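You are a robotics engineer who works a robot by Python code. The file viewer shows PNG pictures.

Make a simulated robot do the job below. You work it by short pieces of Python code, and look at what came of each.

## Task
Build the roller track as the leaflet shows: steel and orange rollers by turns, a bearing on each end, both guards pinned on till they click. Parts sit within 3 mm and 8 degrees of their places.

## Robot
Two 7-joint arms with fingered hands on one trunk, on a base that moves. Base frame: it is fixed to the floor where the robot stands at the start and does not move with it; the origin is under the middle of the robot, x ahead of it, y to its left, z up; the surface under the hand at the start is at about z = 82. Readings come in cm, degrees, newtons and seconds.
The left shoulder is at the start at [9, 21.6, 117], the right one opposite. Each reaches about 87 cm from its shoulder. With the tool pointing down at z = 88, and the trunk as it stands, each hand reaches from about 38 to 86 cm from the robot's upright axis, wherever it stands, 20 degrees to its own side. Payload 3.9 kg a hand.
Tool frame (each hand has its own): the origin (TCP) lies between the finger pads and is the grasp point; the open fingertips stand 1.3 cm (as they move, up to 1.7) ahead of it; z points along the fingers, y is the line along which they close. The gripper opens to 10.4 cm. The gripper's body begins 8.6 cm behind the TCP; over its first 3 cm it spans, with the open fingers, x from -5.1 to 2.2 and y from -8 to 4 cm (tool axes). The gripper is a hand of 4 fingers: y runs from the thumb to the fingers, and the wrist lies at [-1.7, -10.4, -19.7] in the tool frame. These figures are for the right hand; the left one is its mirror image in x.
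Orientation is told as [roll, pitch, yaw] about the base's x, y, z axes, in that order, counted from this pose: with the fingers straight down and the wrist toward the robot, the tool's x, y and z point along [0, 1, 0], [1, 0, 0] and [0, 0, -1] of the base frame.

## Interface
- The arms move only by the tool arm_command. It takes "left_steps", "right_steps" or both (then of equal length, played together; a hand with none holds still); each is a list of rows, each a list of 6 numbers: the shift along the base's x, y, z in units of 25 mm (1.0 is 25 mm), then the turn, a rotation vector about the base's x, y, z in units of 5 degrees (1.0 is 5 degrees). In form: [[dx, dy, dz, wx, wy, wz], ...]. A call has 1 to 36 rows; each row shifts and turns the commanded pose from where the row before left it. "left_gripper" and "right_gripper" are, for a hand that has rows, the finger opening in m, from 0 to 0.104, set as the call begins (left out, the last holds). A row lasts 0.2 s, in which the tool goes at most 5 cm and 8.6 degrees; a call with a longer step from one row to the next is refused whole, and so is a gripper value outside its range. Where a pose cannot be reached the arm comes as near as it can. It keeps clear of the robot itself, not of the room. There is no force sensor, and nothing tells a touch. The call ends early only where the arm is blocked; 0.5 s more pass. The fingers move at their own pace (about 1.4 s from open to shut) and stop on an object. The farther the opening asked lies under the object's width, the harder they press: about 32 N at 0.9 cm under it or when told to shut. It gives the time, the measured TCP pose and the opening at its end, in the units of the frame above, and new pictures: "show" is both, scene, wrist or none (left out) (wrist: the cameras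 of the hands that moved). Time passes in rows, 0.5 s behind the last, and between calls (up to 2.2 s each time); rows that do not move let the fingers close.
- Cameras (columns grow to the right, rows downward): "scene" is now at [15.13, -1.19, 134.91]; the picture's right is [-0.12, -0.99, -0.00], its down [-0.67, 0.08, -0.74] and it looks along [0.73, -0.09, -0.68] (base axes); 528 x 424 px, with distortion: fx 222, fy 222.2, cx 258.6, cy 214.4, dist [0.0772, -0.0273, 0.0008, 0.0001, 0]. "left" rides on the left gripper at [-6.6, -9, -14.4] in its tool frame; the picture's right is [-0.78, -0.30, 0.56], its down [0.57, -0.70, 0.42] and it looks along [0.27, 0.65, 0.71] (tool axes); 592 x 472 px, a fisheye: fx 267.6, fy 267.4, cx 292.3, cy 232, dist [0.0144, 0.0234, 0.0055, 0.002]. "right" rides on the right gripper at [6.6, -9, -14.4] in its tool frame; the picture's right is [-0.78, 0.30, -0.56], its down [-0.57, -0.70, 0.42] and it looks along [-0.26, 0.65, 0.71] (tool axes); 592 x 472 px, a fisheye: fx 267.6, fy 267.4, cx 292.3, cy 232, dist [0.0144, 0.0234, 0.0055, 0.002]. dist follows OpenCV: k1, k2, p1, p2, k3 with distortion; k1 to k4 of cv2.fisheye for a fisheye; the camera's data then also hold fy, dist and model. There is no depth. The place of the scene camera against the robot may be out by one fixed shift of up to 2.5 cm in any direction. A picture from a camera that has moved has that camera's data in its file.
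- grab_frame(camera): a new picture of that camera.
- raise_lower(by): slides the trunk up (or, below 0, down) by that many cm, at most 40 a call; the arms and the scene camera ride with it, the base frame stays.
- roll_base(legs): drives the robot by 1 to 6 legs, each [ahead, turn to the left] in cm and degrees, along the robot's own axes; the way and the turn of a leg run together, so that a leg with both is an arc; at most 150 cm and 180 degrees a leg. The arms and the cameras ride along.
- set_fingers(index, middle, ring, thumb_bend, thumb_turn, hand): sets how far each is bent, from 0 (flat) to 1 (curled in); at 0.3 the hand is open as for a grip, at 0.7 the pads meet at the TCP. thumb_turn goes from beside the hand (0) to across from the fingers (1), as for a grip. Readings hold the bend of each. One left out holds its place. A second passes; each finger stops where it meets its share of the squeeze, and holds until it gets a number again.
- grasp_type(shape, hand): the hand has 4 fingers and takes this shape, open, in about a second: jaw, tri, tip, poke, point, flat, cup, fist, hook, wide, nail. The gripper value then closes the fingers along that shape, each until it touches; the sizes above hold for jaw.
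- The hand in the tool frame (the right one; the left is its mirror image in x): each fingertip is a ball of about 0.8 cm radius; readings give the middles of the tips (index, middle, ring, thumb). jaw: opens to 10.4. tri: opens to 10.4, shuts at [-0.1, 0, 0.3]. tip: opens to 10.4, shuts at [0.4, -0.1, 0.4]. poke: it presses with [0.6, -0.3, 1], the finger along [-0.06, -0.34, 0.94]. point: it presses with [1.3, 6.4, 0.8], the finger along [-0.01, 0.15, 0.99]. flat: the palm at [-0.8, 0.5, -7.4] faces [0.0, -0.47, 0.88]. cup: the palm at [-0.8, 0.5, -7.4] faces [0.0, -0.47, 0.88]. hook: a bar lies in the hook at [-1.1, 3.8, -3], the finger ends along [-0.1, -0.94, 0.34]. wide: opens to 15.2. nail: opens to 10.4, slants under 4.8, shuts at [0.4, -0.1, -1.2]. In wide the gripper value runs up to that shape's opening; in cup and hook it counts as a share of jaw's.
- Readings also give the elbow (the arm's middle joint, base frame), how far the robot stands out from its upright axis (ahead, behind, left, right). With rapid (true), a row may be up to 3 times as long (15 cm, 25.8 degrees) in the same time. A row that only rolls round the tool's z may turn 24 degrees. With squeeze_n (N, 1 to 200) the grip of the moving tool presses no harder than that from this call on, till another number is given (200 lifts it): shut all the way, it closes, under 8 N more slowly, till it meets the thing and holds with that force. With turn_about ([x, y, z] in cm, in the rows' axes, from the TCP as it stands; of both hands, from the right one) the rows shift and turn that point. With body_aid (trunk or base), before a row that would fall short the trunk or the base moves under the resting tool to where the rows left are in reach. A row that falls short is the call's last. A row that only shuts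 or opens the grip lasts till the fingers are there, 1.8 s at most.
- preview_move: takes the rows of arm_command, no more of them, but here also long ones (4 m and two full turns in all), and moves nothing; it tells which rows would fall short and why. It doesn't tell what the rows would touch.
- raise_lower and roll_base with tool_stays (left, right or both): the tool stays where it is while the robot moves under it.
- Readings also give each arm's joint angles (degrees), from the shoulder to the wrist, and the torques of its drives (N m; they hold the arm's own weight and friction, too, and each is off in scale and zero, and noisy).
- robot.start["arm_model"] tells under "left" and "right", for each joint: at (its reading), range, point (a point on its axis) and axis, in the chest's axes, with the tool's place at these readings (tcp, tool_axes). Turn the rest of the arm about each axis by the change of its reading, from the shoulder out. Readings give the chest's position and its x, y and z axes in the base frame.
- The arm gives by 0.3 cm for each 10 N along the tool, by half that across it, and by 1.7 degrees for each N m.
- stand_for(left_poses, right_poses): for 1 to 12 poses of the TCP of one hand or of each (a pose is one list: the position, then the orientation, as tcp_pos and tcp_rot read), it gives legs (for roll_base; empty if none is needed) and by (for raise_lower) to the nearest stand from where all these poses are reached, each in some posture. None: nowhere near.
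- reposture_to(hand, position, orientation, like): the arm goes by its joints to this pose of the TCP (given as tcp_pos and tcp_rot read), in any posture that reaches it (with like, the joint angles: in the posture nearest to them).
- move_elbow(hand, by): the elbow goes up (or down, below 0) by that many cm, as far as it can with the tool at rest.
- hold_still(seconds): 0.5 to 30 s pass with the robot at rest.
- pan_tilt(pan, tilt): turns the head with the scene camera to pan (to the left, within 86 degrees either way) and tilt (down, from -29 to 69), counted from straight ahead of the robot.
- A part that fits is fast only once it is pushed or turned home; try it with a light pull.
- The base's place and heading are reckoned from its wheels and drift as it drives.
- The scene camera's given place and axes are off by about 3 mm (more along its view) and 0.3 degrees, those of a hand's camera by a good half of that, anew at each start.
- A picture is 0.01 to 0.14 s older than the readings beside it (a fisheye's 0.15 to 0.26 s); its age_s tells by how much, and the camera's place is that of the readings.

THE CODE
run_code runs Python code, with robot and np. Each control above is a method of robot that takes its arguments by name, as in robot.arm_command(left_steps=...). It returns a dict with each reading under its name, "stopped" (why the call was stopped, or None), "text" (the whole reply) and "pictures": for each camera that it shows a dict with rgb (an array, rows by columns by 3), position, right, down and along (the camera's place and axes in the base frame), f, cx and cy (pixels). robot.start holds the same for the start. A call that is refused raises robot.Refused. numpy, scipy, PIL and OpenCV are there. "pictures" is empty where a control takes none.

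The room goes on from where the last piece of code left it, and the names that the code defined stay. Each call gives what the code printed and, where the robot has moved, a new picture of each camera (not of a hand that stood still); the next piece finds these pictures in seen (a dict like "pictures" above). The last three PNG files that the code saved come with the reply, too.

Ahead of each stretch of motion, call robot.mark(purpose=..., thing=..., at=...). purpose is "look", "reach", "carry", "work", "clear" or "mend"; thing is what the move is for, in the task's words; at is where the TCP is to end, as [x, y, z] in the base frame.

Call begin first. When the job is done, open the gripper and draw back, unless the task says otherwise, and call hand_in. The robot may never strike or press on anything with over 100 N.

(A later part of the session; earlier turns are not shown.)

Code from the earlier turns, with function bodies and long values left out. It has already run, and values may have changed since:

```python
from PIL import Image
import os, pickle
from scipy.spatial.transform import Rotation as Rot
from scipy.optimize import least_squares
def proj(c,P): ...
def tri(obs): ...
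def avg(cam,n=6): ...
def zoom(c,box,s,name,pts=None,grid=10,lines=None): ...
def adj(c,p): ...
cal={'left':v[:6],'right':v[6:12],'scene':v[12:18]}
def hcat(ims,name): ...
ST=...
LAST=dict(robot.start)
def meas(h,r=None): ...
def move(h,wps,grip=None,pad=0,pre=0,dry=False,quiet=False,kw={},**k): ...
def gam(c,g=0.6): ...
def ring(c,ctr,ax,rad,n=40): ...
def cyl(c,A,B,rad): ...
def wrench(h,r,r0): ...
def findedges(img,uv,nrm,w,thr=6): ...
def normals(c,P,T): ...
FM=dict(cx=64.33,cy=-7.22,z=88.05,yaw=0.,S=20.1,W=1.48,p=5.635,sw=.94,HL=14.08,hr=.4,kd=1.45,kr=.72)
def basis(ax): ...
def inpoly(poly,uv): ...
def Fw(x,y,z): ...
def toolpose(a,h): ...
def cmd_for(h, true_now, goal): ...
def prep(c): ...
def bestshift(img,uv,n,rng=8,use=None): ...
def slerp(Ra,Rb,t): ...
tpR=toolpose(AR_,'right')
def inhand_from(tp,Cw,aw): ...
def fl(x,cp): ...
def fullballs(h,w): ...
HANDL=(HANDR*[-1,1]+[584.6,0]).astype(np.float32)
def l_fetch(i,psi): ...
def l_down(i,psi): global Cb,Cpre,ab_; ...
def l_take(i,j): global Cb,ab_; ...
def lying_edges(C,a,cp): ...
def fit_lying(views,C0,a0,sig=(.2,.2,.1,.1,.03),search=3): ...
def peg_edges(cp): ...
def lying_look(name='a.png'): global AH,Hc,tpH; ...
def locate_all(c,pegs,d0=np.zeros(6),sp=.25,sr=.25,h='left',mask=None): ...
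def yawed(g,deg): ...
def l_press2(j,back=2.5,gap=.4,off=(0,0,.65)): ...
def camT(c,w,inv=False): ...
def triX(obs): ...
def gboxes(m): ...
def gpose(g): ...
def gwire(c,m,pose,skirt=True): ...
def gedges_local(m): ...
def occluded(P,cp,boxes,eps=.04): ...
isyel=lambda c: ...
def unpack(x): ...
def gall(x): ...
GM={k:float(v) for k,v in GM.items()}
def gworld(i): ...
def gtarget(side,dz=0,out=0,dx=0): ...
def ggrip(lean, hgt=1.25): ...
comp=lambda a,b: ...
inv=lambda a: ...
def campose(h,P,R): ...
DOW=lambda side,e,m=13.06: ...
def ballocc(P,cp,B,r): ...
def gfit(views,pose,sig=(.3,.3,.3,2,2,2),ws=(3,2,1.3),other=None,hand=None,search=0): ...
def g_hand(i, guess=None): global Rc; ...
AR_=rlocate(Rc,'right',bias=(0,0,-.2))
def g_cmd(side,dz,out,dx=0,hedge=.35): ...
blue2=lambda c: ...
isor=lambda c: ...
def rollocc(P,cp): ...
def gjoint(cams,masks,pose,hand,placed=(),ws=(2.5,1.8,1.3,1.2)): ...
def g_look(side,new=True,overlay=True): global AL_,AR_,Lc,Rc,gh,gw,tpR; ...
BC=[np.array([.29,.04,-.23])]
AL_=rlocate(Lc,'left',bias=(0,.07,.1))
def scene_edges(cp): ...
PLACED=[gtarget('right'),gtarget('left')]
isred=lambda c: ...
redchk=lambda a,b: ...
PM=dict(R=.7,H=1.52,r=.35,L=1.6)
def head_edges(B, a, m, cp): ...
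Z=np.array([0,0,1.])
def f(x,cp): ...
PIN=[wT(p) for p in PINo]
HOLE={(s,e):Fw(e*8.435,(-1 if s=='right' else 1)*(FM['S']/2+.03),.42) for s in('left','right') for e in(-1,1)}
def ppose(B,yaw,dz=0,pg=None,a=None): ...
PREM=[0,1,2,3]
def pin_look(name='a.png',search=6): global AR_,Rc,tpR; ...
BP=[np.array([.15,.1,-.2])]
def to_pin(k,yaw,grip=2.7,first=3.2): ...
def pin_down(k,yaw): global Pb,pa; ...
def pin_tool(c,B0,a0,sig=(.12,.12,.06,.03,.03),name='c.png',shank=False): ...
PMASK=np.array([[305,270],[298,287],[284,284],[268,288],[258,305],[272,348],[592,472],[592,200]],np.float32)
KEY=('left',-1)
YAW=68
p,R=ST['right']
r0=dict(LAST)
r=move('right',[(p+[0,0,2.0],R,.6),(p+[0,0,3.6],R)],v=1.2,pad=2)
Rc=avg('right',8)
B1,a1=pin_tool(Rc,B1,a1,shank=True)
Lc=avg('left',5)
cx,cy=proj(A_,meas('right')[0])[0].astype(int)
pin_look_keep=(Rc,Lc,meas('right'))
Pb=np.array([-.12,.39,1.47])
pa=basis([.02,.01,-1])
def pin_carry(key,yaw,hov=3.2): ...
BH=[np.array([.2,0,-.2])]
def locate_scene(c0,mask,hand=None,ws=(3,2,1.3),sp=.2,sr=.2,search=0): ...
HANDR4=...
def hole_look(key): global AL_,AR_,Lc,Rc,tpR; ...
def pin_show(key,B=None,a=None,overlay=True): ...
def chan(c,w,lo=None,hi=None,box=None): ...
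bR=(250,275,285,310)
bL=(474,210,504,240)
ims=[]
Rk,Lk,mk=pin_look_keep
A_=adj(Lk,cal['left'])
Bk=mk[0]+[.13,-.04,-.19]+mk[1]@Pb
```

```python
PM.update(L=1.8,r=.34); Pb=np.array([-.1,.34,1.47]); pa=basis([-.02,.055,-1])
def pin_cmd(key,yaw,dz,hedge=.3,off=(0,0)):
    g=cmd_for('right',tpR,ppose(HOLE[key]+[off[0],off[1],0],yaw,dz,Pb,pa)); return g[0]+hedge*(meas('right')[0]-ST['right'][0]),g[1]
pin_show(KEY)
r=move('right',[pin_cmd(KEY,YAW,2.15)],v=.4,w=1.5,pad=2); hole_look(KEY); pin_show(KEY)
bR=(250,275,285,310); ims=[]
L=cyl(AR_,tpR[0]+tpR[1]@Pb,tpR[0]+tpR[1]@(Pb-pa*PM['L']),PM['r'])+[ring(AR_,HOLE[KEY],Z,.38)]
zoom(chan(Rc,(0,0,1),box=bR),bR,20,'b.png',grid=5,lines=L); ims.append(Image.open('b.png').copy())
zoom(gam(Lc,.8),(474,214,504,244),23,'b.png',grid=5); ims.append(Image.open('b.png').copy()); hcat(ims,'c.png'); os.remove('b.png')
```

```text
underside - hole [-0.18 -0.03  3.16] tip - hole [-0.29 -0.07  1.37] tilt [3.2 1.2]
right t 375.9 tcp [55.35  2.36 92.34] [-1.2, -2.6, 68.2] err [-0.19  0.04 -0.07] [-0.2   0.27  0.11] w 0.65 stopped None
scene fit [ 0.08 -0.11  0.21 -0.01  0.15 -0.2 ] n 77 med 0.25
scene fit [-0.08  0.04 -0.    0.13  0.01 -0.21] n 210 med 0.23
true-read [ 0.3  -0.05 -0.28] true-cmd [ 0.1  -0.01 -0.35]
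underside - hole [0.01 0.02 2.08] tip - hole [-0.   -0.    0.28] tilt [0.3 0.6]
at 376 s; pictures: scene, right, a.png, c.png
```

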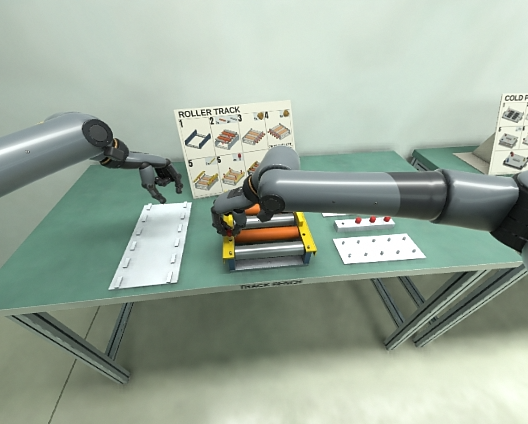

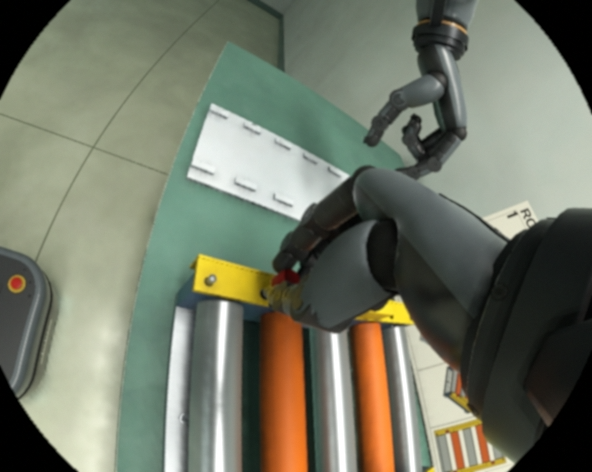

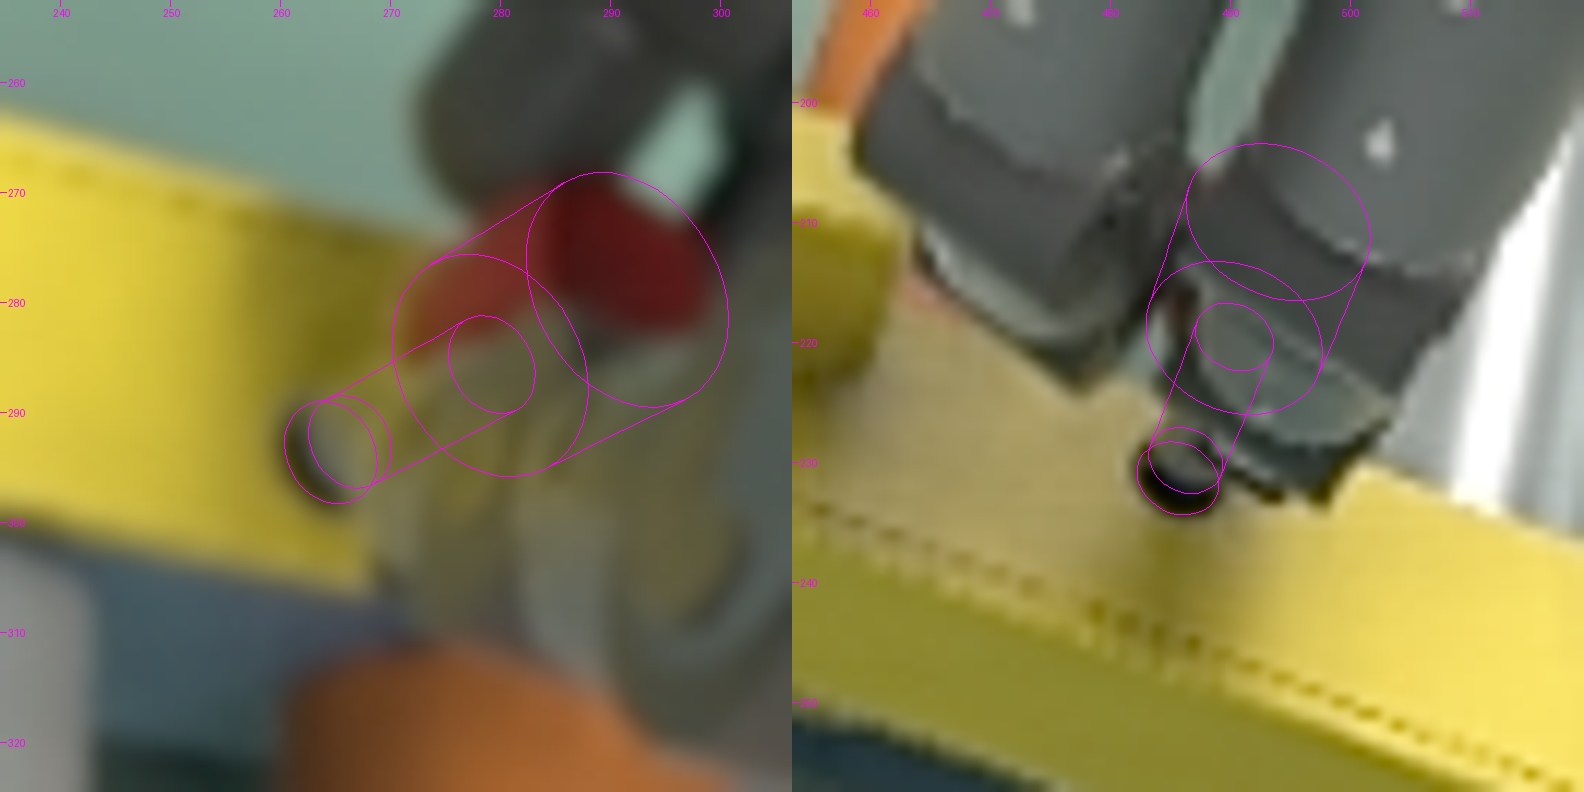

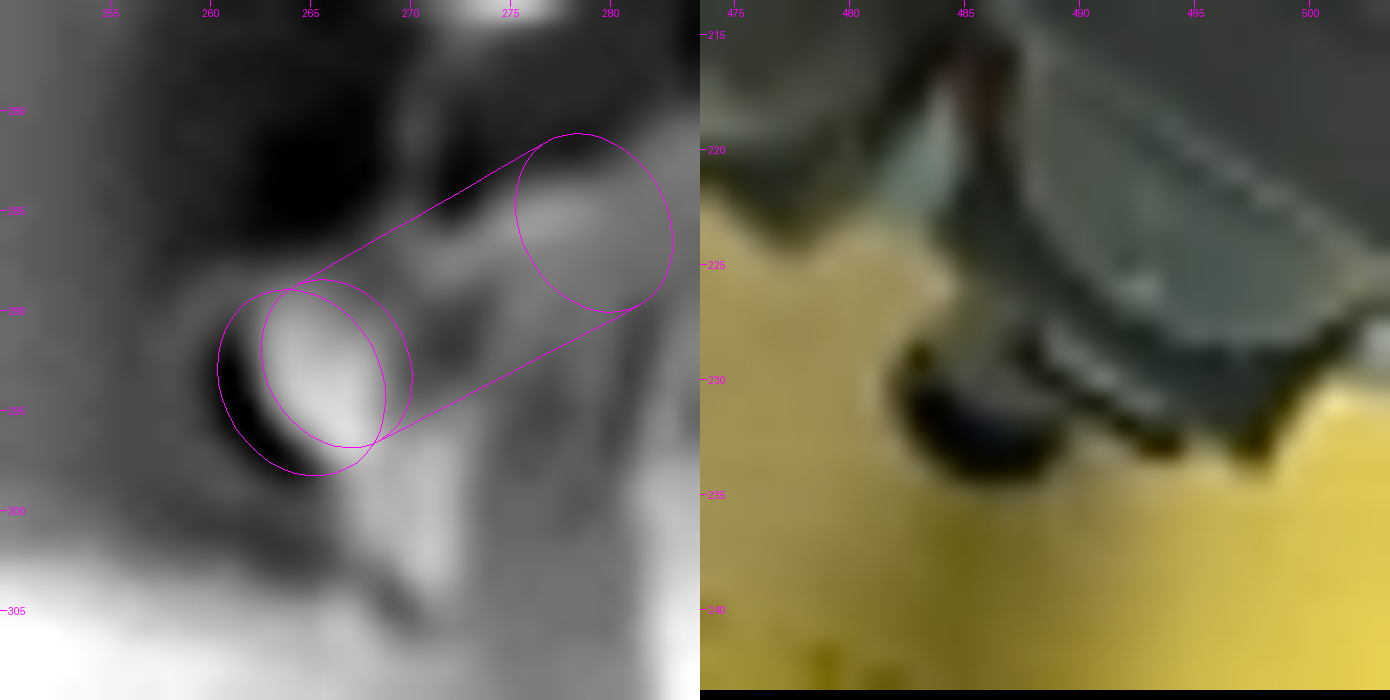

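```python
robot.mark(purpose='work',thing='pin',at=[float(x) for x in np.round(ppose(HOLE[KEY],YAW,0,Pb,pa)[0],1)])
p,R=ST['right']; rA=dict(LAST); errA=meas('right')[0]-p
r=move('right',[(p+[.03,.03,-1.35],R)],v=.25,pad=2); print(wrench('right',r,rA)[0],r['right_fingertips'])
hole_look(KEY); B1,a1=pin_tool(Rc,Pb,pa); pin_show(KEY)
```

```text
right t 378.0 tcp [55.49  2.4  91.13] [-1.5, -2.8, 68.3] err [-0.08  0.05  0.07] [-0.12 -0.08  0.19] w 0.58 stopped None
[4.5 2.1 2.6] [[0.85, 1.2, 0.38], [-1.09, 0.94, 0.38], [-3.06, -0.35, -6.39], [-0.17, -1.1, 0.16]]
scene fit [ 0.01  0.09 -0.11  0.06  0.05 -0.13] n 60 med 0.19
scene fit [-0.04  0.06 -0.06  0.1   0.07 -0.23] n 202 med 0.22
true-read [ 0.24 -0.03 -0.27] true-cmd [ 0.15  0.02 -0.2 ]
pin in hand [-0.04  0.35  1.47] [-0.022  0.046 -0.999] [0.04 0.05 0.06 0.03 0.03] (9, 0.48)
underside - hole [0.1  0.08 0.88] tip - hole [ 0.1   0.07 -0.92] tilt [-0.1  0.5]
at 378 s; pictures: scene, right, c.png, a.png
```

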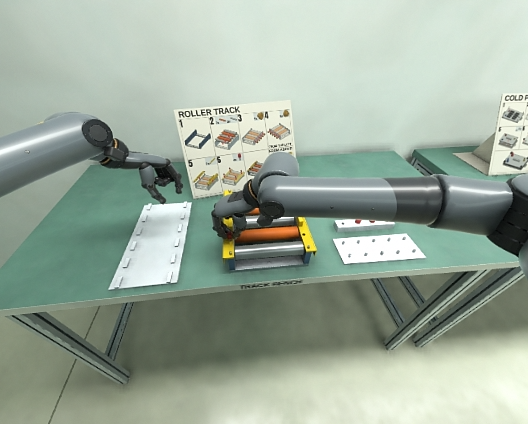

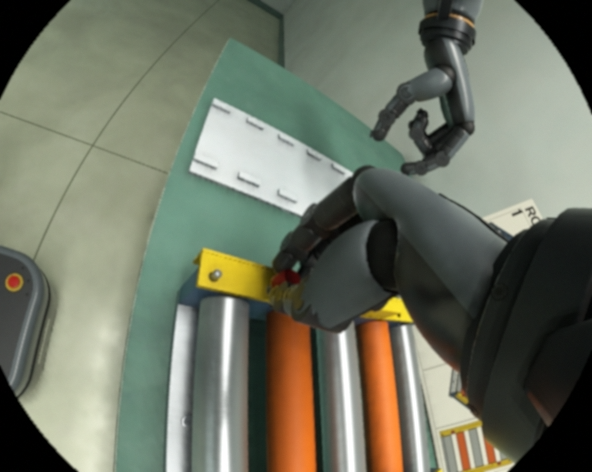

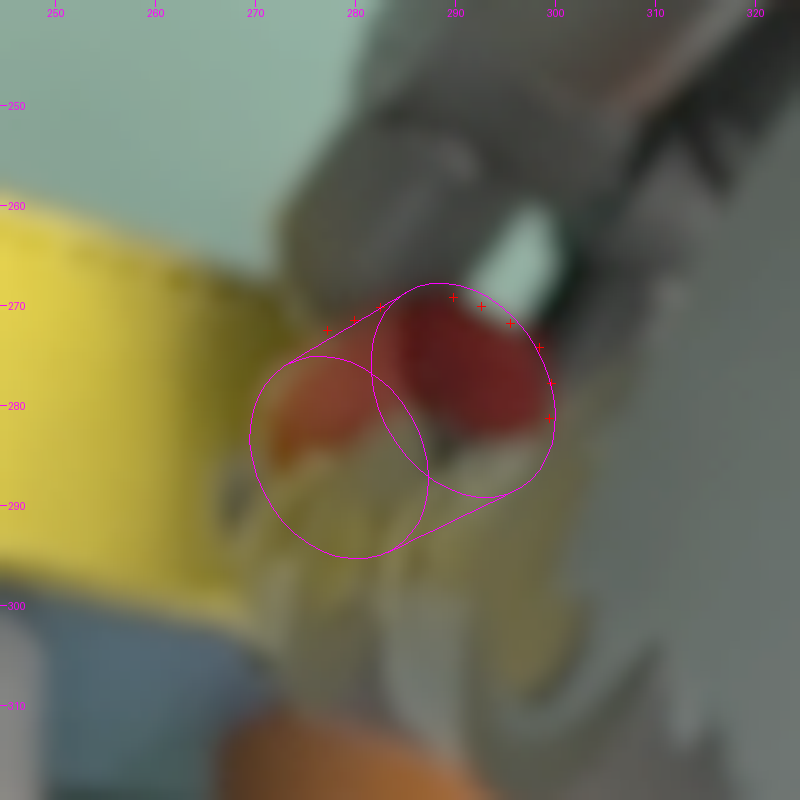

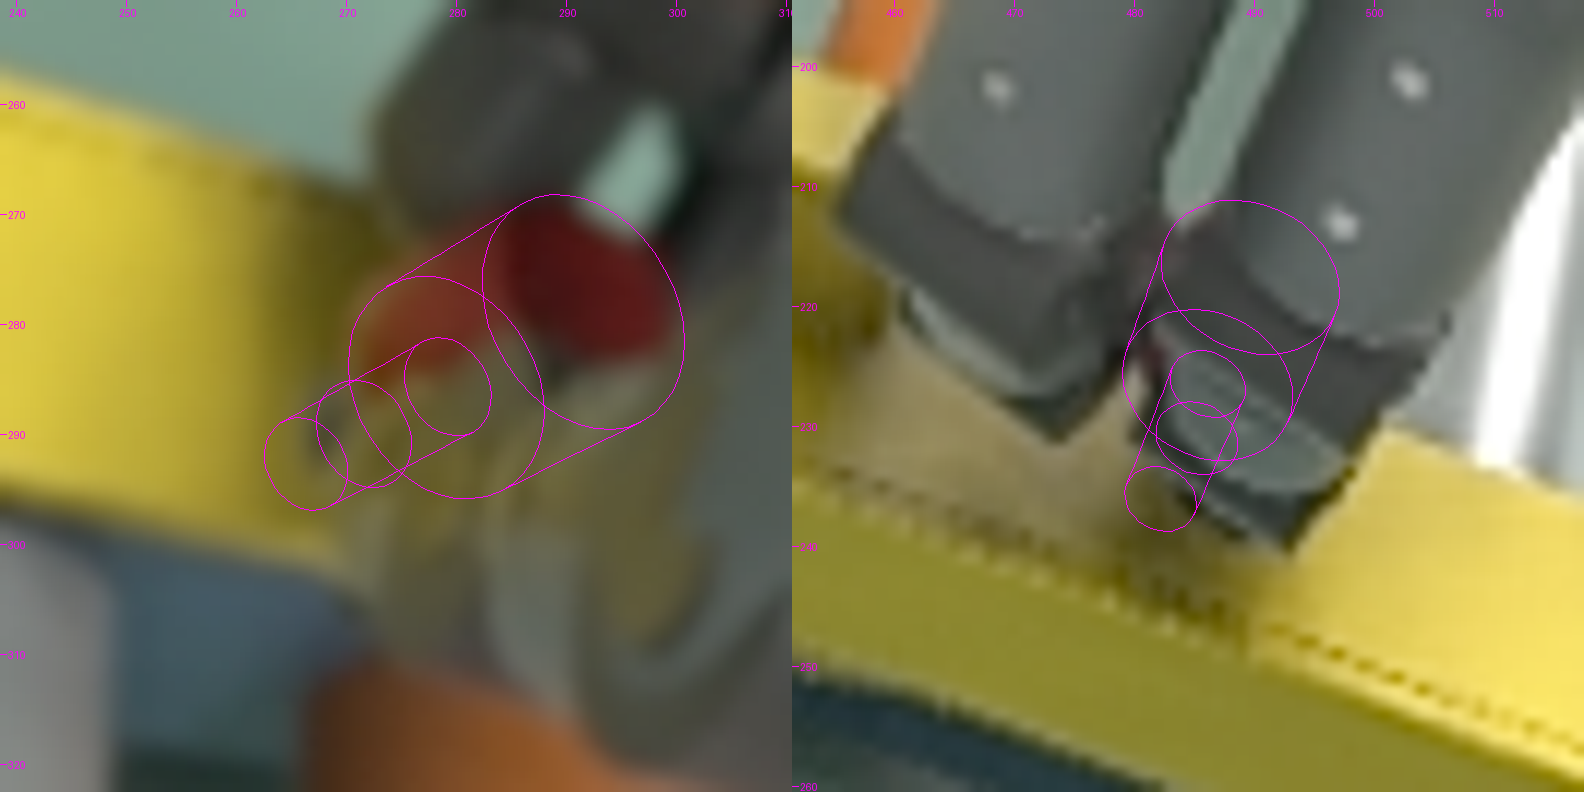

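```python
zseat=meas('right')[0][2]-.88; rB=dict(LAST); PROF=[]
for i,dz in enumerate((.55,.35,.3,.3)):
    p,R=ST['right']; r=move('right',[(p+[-.06*(i==0),-.05*(i==0),-dz],R)],v=.3,pad=1,quiet=True); F=wrench('right',r,rA)[0]
    print('cmd',round(ST['right'][0][2]-zseat,2),'read',round(meas('right')[0][2]-zseat,2),F,np.round(np.array(r['right_fingertips'])[[0,1,3]],2).tolist())
    if F[2]>28: break
hole_look(KEY); B1,a1=pin_tool(Rc,Pb,pa,sig=(.08,.08,.15,.02,.02)); pin_show(KEY)
```

```text
cmd 0.26 read 0.62 [5.8 4.3 3.3] [[0.85, 1.2, 0.38], [-1.09, 0.94, 0.38], [-0.17, -1.1, 0.16]]
cmd -0.09 read 0.44 [5.9 3.6 6.1] [[0.85, 1.2, 0.38], [-1.09, 0.94, 0.38], [0.0, -1.14, 0.15]]
cmd -0.39 read 0.33 [2.9 1.5 9.4] [[0.85, 1.2, 0.38], [-1.09, 0.94, 0.38], [0.0, -1.14, 0.15]]
cmd -0.69 read -0.1 [3.5 1.1 8.9] [[0.85, 1.2, 0.38], [-1.09, 0.94, 0.38], [0.0, -1.14, 0.15]]
scene fit [-0.04  0.14 -0.07 -0.11  0.16 -0.22] n 56 med 0.32
scene fit [-0.07  0.01 -0.02  0.13  0.16 -0.18] n 201 med 0.23
true-read [ 0.15 -0.06 -0.3 ] true-cmd [ 0.22 -0.02  0.29]
pin in hand [-0.06  0.38  1.45] [-0.025  0.05  -0.998] [0.04 0.06 0.08 0.02 0.02] (9, 0.41)
underside - hole [ 0.1   0.   -0.13] tip - hole [ 0.11 -0.   -1.93] tilt [-0.2  0.1]
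at 382 s; pictures: scene, right, c.png, a.png
```

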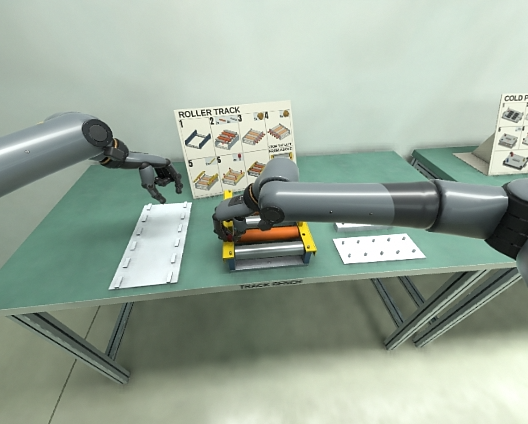

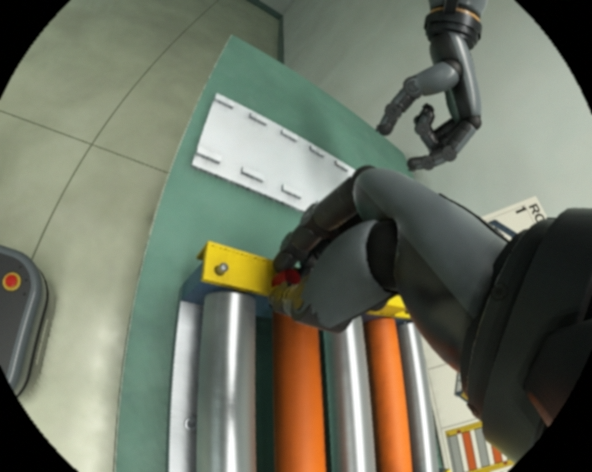

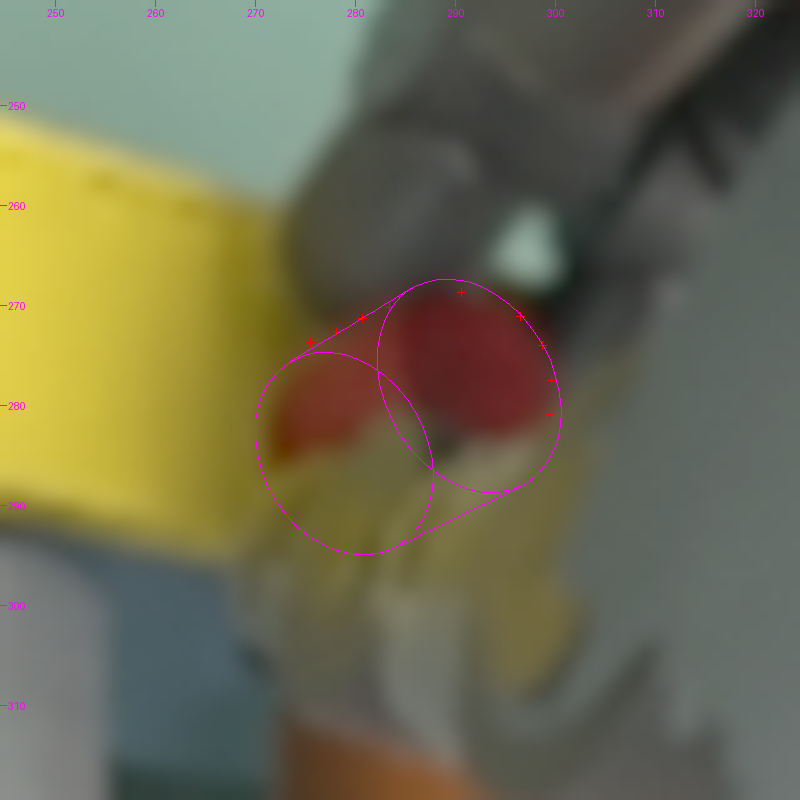

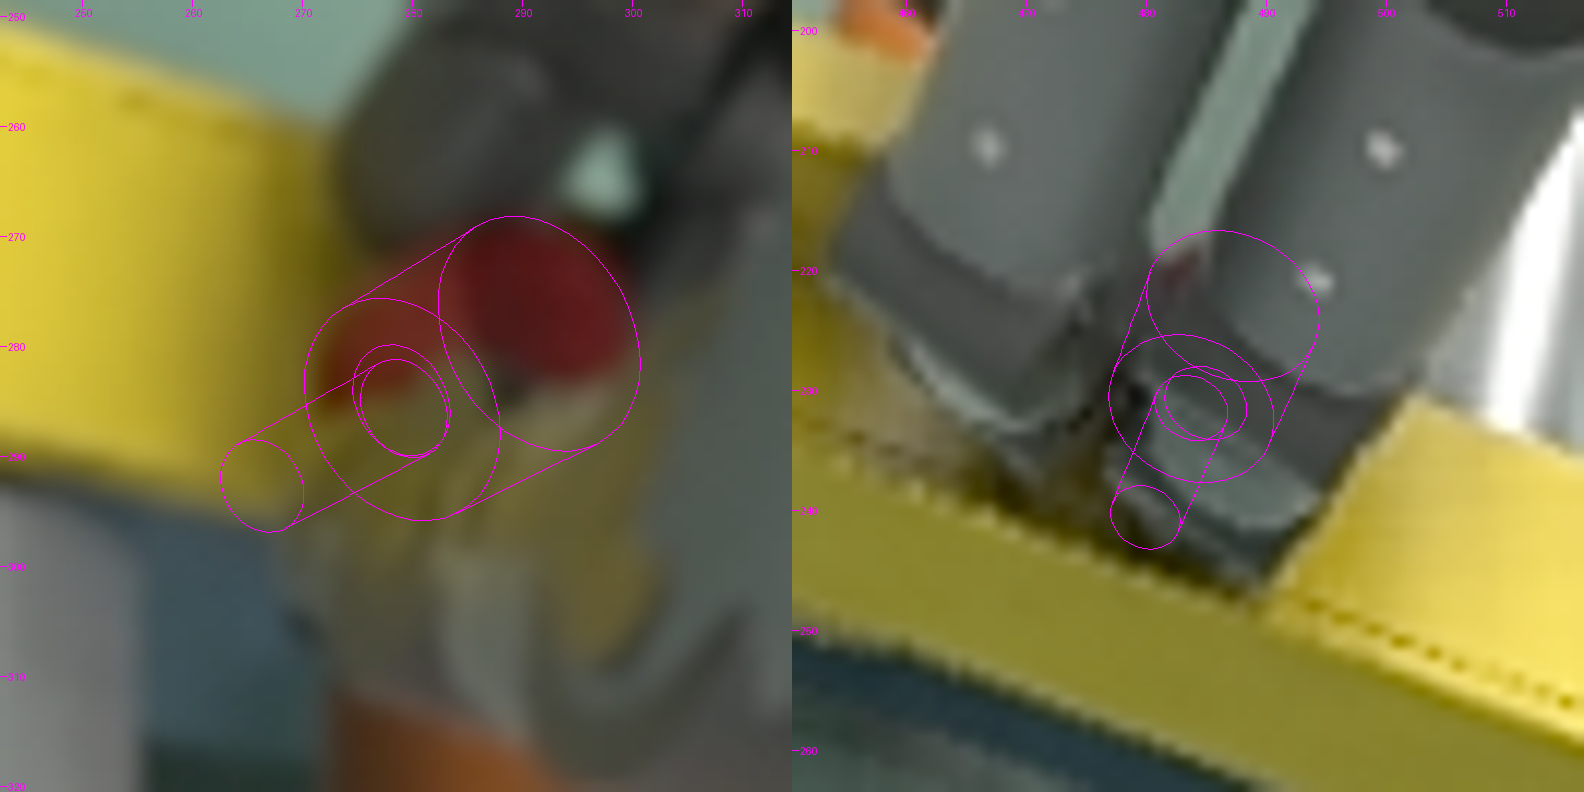

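```python
p,R=ST['right']; r=move('right',[(p+[0,0,-.3],R)],v=.3,pad=1,quiet=True); print('press: cmd',round(ST['right'][0][2]-zseat,2),'read',round(meas('right')[0][2]-zseat,2),wrench('right',r,rA)[0])
zdown=meas('right')[0][2]
p,R=ST['right']; r=move('right',[(np.r_[p[:2],zseat+.4],R)],v=.35,pad=2,quiet=True); print('pull: cmd',round(ST['right'][0][2]-zseat,2),'read',round(meas('right')[0][2]-zseat,2),wrench('right',r,rA)[0],r['right_fingertips'])
hole_look(KEY); B1,a1=pin_tool(Rc,Pb,pa,sig=(.08,.08,.15,.02,.02)); pin_show(KEY)
```

```text
press: cmd -0.99 read -0.12 [ 5.4  2.  12.8]
pull: cmd 0.4 read -0.06 [ 5.7  4.3 -8.2] [[0.85, 1.2, 0.38], [-1.09, 0.94, 0.38], [-3.06, -0.35, -6.39], [-0.01, -1.11, 0.27]]
scene fit [-0.07 -0.08  0.09 -0.08  0.1  -0.23] n 52 med 0.21
scene fit [ 0.02 -0.04 -0.13  0.13  0.08 -0.13] n 207 med 0.22
true-read [ 0.19 -0.02 -0.32] true-cmd [ 0.23 -0.03 -0.78]
pin in hand [-0.06  0.37  1.46] [-0.018  0.054 -0.998] [0.04 0.06 0.08 0.02 0.02] (10, 0.23)
underside - hole [ 0.11 -0.02 -0.12] tip - hole [ 0.1  -0.03 -1.92] tilt [0.2 0.5]
at 385 s; pictures: scene, c.png, a.png
```

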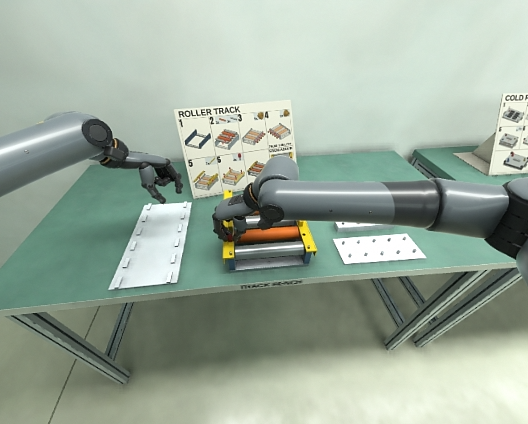

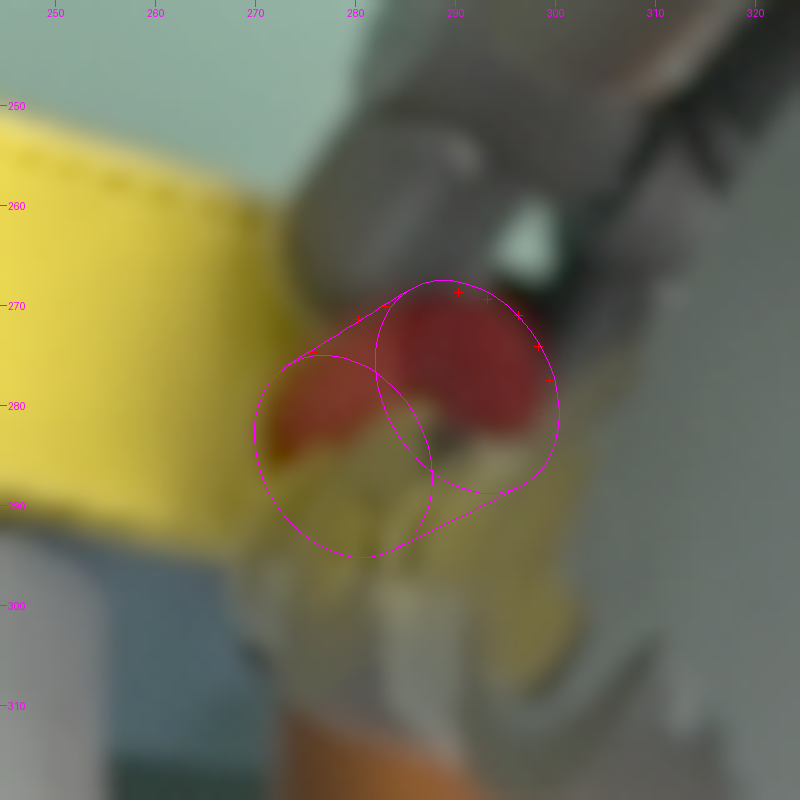

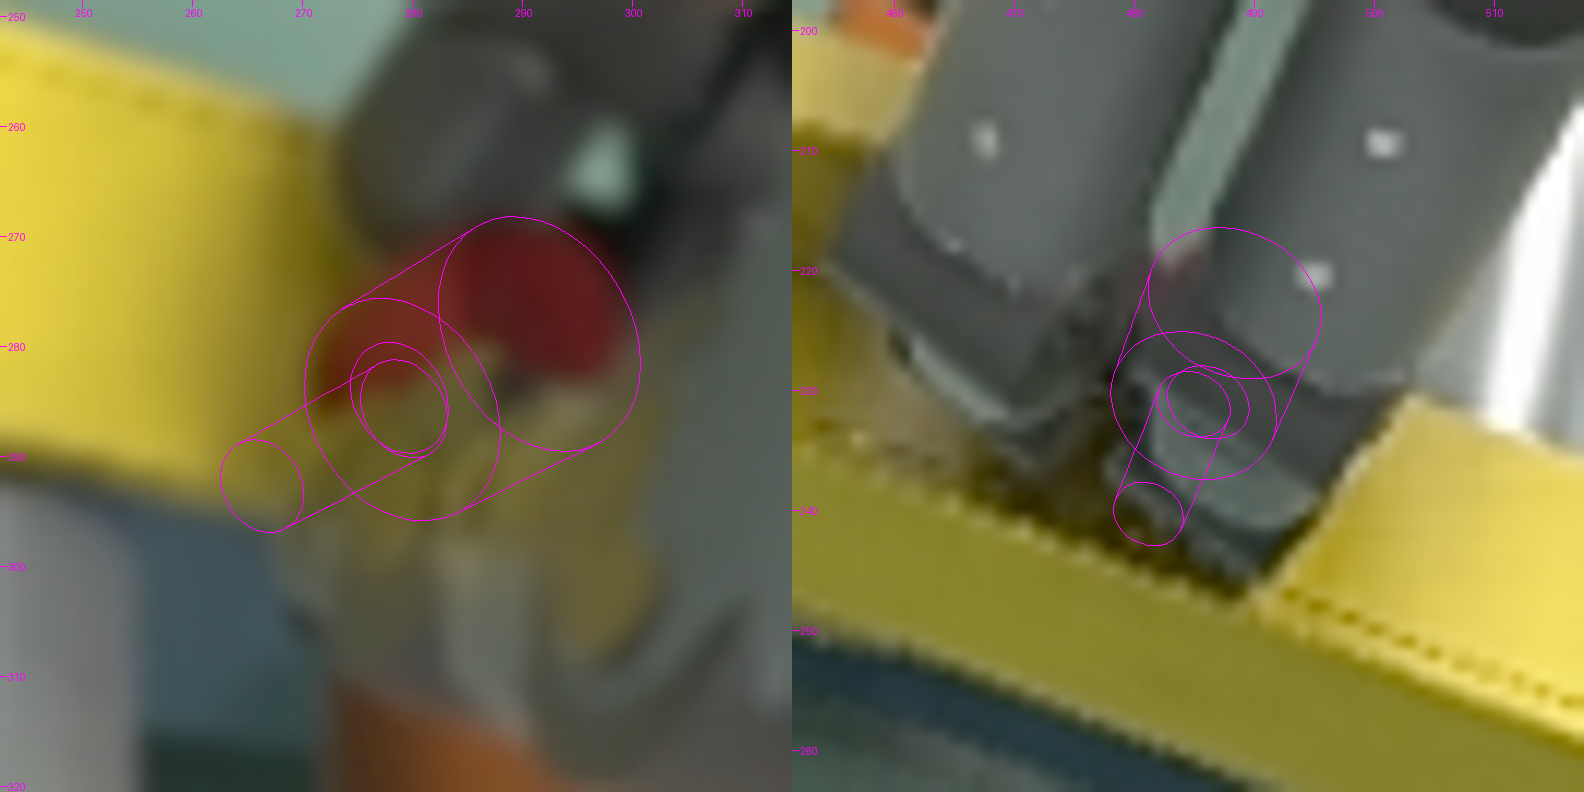

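```python
def pin_release():
    p,R=ST['right']; robot.mark(purpose='clear',thing='pin',at=[float(x) for x in np.round(p+[0,0,3.5],1)])
    move('right',[(p+[0,0,-.25],R)],grip=2.7,v=.5,pad=3,quiet=True)
pin_release()
PG=np.array([-.1,.4,1.45]); BP[0]=np.array([.1,-.03,-.2])
to_pin(1,50,None); pin_down(1,50)
Lc=avg('left',5); zoom(gam(Lc,.9),(455,195,545,275),9,'b.png')
```

```text
right t 390.9 tcp [ 62.44 -37.57  88.77] [0.0, -0.2, 49.9] err [-0.03  0.04  0.  ] [ 0.15 -0.13 -0.1 ] w 2.79 stopped None
[[0.94, 2.08, 0.46], [-1.06, 2.02, 0.47], [-3.04, -0.69, -5.45], [-0.01, -2.15, 0.32]]
pins (42, 0.22) [-0.07 -0.03 -0.1   0.01  0.03 -0.09] [0.05 0.05 0.05 0.14 0.14 0.11] true-read [ 0.01 -0.12 -0.11] true-cmd [-0.03 -0.09 -0.11]
right t 392.6 tcp [ 62.6  -37.4   85.49] [0.0, -0.2, 49.9] err [-0.04 -0.   -0.14] [ 0.15 -0.13 -0.1 ] w 2.79 stopped None
[ 7.4 -2.7 -3.1]
pins (39, 0.22) [ 0.01  0.09 -0.04  0.05  0.   -0.01] [0.05 0.05 0.04 0.14 0.14 0.1 ] true-read [ 0.02 -0.17  0.  ] true-cmd [-0.02 -0.17 -0.13]
pin in tool [-0.06  0.45  1.43] [-0.     0.003 -1.   ] want [-0.1   0.4   1.45]
at 393 s; pictures: scene, right, a.png, b.png
```

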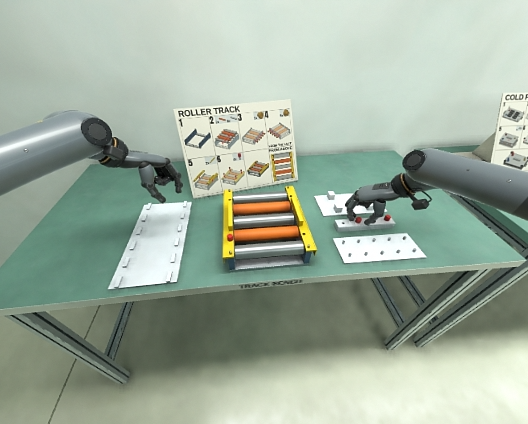

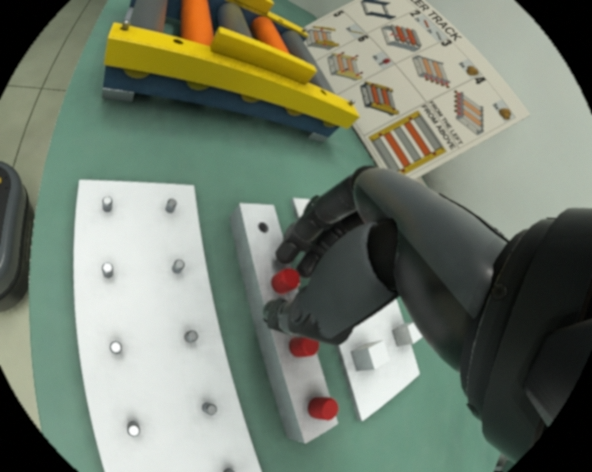

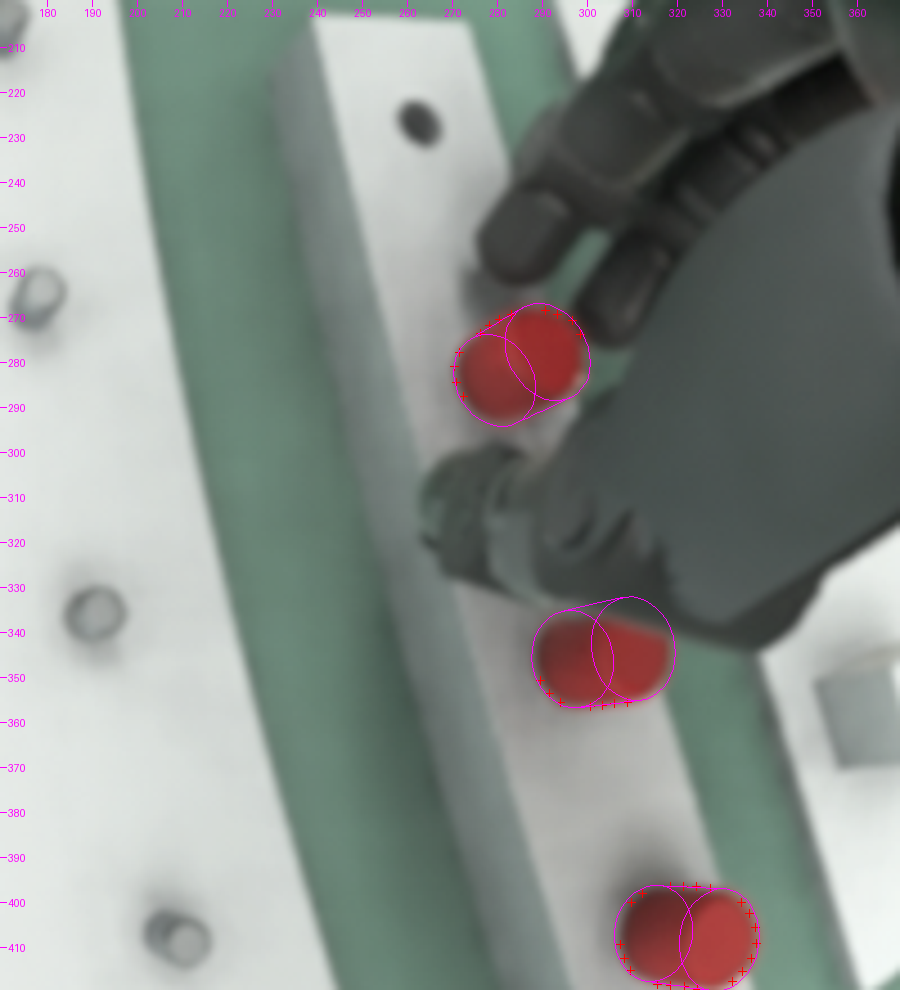

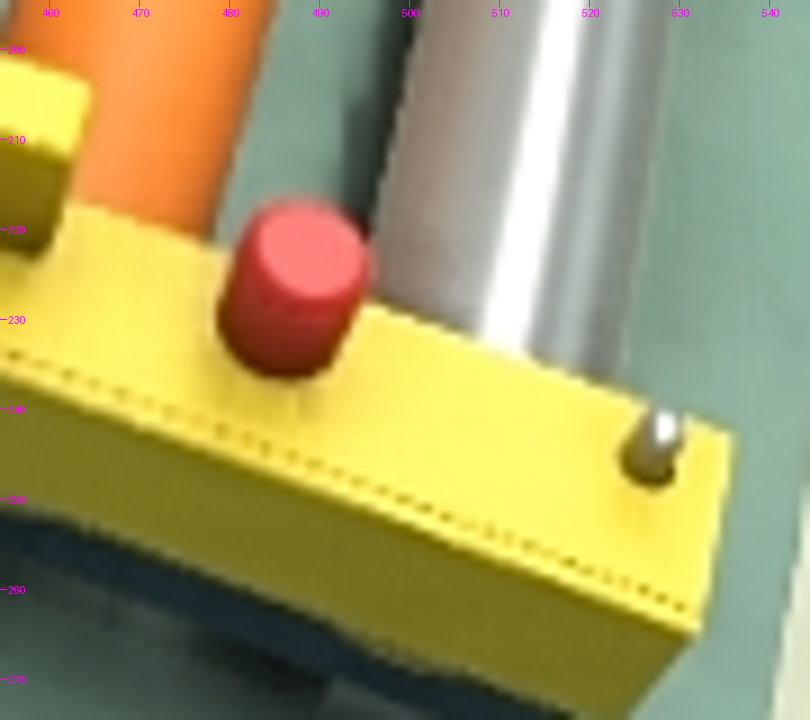

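```python
def pin_take(k,key,yaw):
    global Pb,pa,Rc
    pre=Pb.copy(); r=move('right',[],grip=0,pad=1,kw=dict(squeeze_n=20)); print(r['right_fingertips'])
    robot.mark(purpose='carry',thing='pin',at=[float(x) for x in np.round(ppose(HOLE[key],yaw)[0],1)])
    p,R=ST['right']; r=move('right',[(p+[0,0,2.0],R,.6),(p+[0,0,3.6],R)],v=1.2,pad=1); print(r['right_fingertips'])
    Rc=avg('right',8); B1,a1=pin_tool(Rc,pre,np.array([0,0,-1.]),sig=(.12,.12,.04,.02,.02),shank=True)
    ft=np.array(r['right_fingertips'])
    if np.linalg.norm(B1-pre)>.35 or (ft[0,1]+ft[1,1])/2-ft[3,1]<1.8: print('CHECK'); return False
    PREM.remove(k); tip=pre+[0,0,PM['L']]; top=B1+a1*1.0; pa=basis(top-tip); Pb=tip+pa*PM['L']; Pb[2]=pre[2]-.05; print('Pb',np.round(Pb,2),np.round(pa,3)); return True
def tipview(key):
    bR=(250,275,285,310); L=cyl(AR_,tpR[0]+tpR[1]@Pb,tpR[0]+tpR[1]@(Pb-pa*PM['L']),PM['r'])+[ring(AR_,HOLE[key],Z,.38)]
    zoom(chan(Rc,(0,0,1),box=bR),bR,18,'b.png',grid=5,lines=L); ims=[Image.open('b.png').copy()]
    cx,cy=proj(AL_,HOLE[key])[0].astype(int); zoom(gam(Lc,.8),(cx-14,cy-18,cx+14,cy+10),22,'b.png',grid=5); ims.append(Image.open('b.png').copy()); hcat(ims,'c.png'); os.remove('b.png')
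KEY=('left',1); YAW=55; BH[0]=np.array([.12,0,-.25])
if pin_take(1,KEY,YAW):
    pin_carry(KEY,YAW,2.6); hole_look(KEY); pin_show(KEY); tipview(KEY)
```

```text
right t 394.3 tcp [ 62.62 -37.36  85.48] [0.0, -0.2, 49.9] err [-0.02  0.04 -0.15] [ 0.15 -0.13 -0.1 ] w 0.94 stopped None
[[0.83, 1.22, 0.43], [-1.13, 0.91, 0.29], [-2.99, -0.61, -5.9], [0.02, -1.23, 0.19]]
right t 396.3 tcp [ 62.52 -37.45  89.26] [-0.1, -0.2, 49.9] err [-0.12 -0.05  0.03] [ 0.09 -0.21 -0.1 ] w 0.86 stopped None
[[0.83, 1.22, 0.43], [-1.13, 0.91, 0.29], [-3.08, -0.5, -6.4], [0.03, -1.31, 0.22]]
pin in hand [-0.09  0.31  1.44] [ 0.004 -0.008 -1.   ] [0.03 0.04 0.04 0.02 0.02] (11, 0.28)
Pb [-0.08  0.35  1.38] [-0.008 -0.054 -0.998]
right t 400.1 tcp [72.33  2.3  92.77] [-0.6, 2.9, 55.0] err [-0.09 -0.01 -0.01] [ 0.11 -0.23  0.02] w 0.65 stopped None
[[0.83, 1.22, 0.43], [-1.11, 0.75, 0.41], [-3.08, -0.5, -6.4], [0.0, -1.2, 0.18]] [83.1, 27.1, -72.2, 57.6, 92.6, -54.1, -10.9]
scene fit [ 0.12 -0.09 -0.07  0.06  0.08 -0.2 ] n 100 med 0.17
scene fit [-0.03 -0.04  0.05  0.15 -0.01 -0.23] n 270 med 0.21
true-read [ 0.23 -0.11 -0.13] true-cmd [ 0.14 -0.11 -0.14]
underside - hole [ 0.03 -0.11  2.71] tip - hole [ 0.03 -0.11  0.91] tilt [-0.1 -0.1]
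at 400 s; pictures: scene, right, a.png, c.png
```

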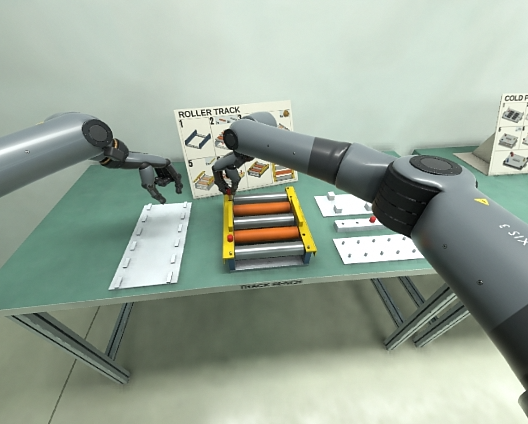

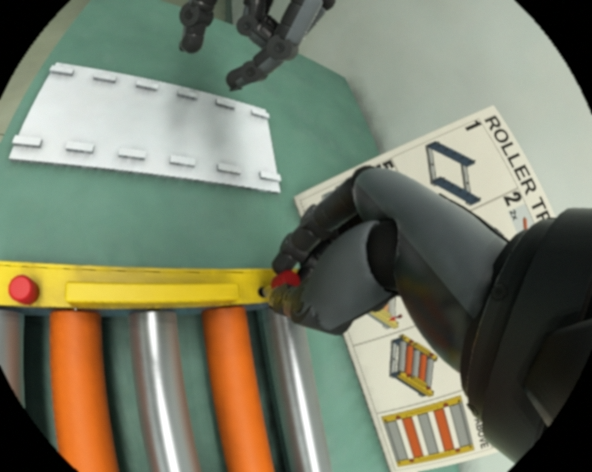

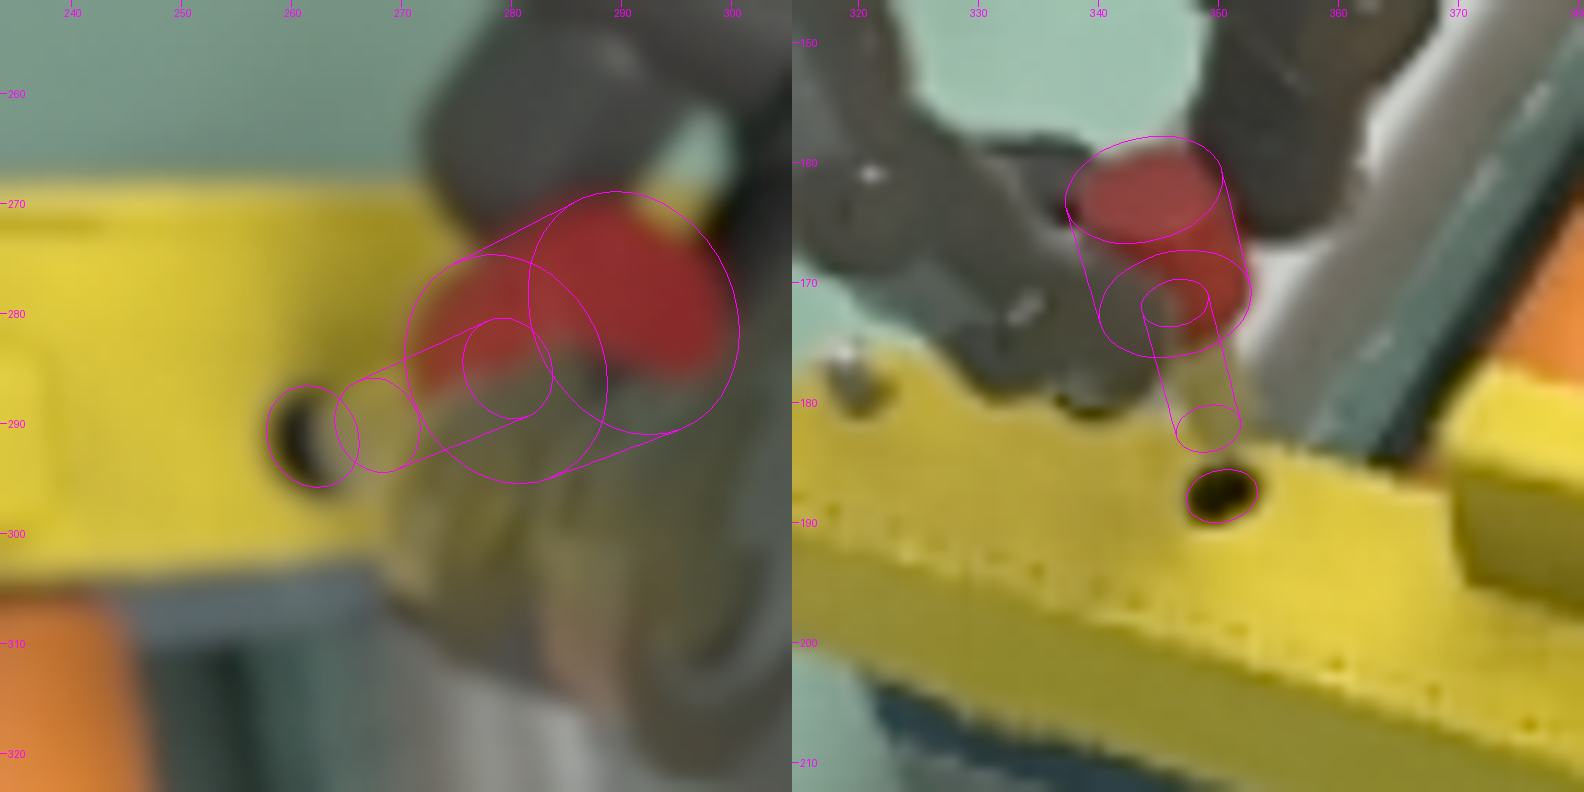

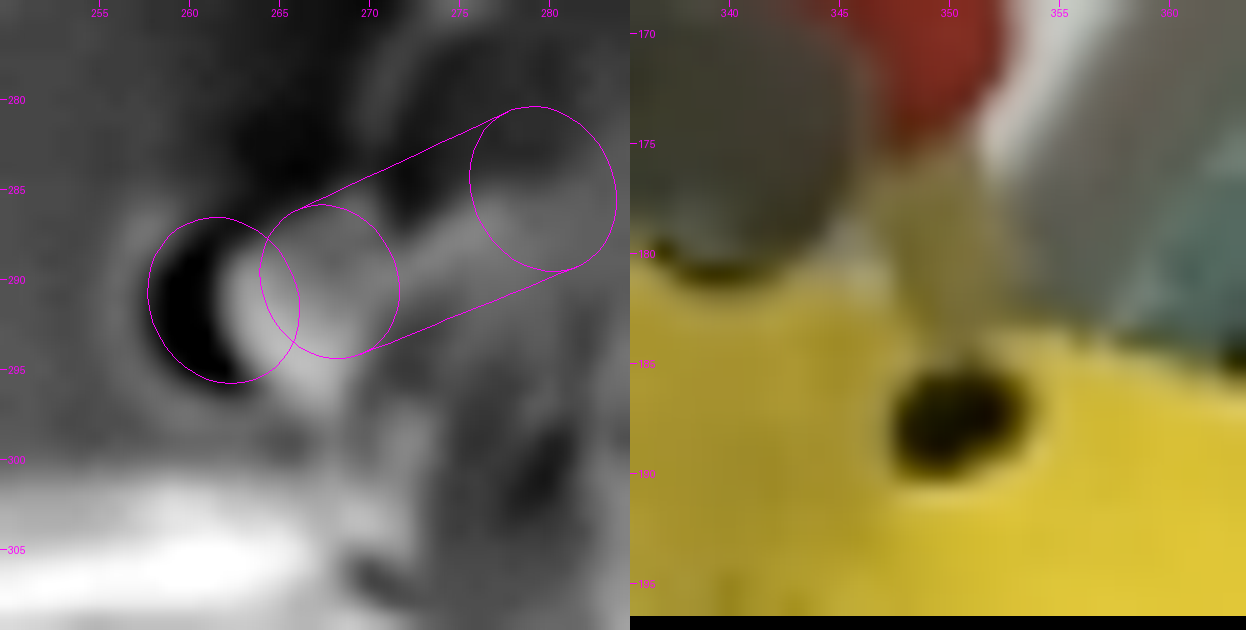

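```python
tp,er=tri([(AR_,np.array([265.6,292.3])),(AL_,np.array([350.2,183.0]))]); print(tp-HOLE[KEY],er); tt=inhand_from(tpR,tp,Z)[0]; print('tip in tool',np.round(tt,2))
def fit_pin(key,tips,sig=(.1,.1,.06,.04,.04)):
    B0,a0=tpR[0]+tpR[1]@Pb,tpR[1]@pa; aa=lambda x: basis(a0+np.array([x[3],x[4],0])); x=np.r_[B0,0,0,PM['L']]; x0=x.copy()
    B,rr=fullballs('right',.9); B=tpR[0]+B@tpR[1].T
    for w in(2,1.5,1.3):
        M=[]
        for c in(AR_,AL_):
            P,T=head_edges(x[:3],aa(x),PM,c['position']); uv,n=normals(c,P,T); e,ok,ca,cb=findedges(prep(c),uv,n,w,4); ok&=redchk(ca,cb)
            ok&=~inpoly(PMASK,uv) if c is AR_ else ~ballocc(P,c['position'],B,rr*.8); M.append((c,e,n,ok))
        def res(x):
            r=[(x-x0)/np.r_[sig,.08]]
            for (c,e,n,ok),t in zip(M,tips):
                q=((proj(c,head_edges(x[:3],aa(x),PM,c['position'])[0][ok])-e[ok])*n[ok]).sum(1)/.8; r.append(np.sign(q)*1.2*np.sqrt(np.log1p((q/1.2)**2)))
                if t is not None: r.append((proj(c,x[:3]-aa(x)*x[5])[0]-t)/.4)
            return np.concatenate(r)
        s=least_squares(res,x); x=s.x
    print('L',round(x[5],2),[int(m[3].sum()) for m in M]); return x[:3],aa(x),x[5]
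Bw,aw,L_=fit_pin(KEY,[np.array([265.6,292.3]),np.array([350.2,183.0])]); PM['L']=L_; Pb,pa=inhand_from(tpR,Bw,aw); print(np.round(Pb,2),np.round(pa,3)); pin_show(KEY)
```

```text
[-0.01783358 -0.22422216  0.63627277] [array([0.3, 0. ]), array([0.1, 0.1])]
tip in tool [-0.09  0.35  3.45]
L 1.93 [10, 16]
[-0.08  0.3   1.44] [-0.018 -0.012 -1.   ]
underside - hole [-0.01 -0.16  2.65] tip - hole [-0.07 -0.21  0.73] tilt [1.7 1.6]
at 400 s; pictures: a.png
```

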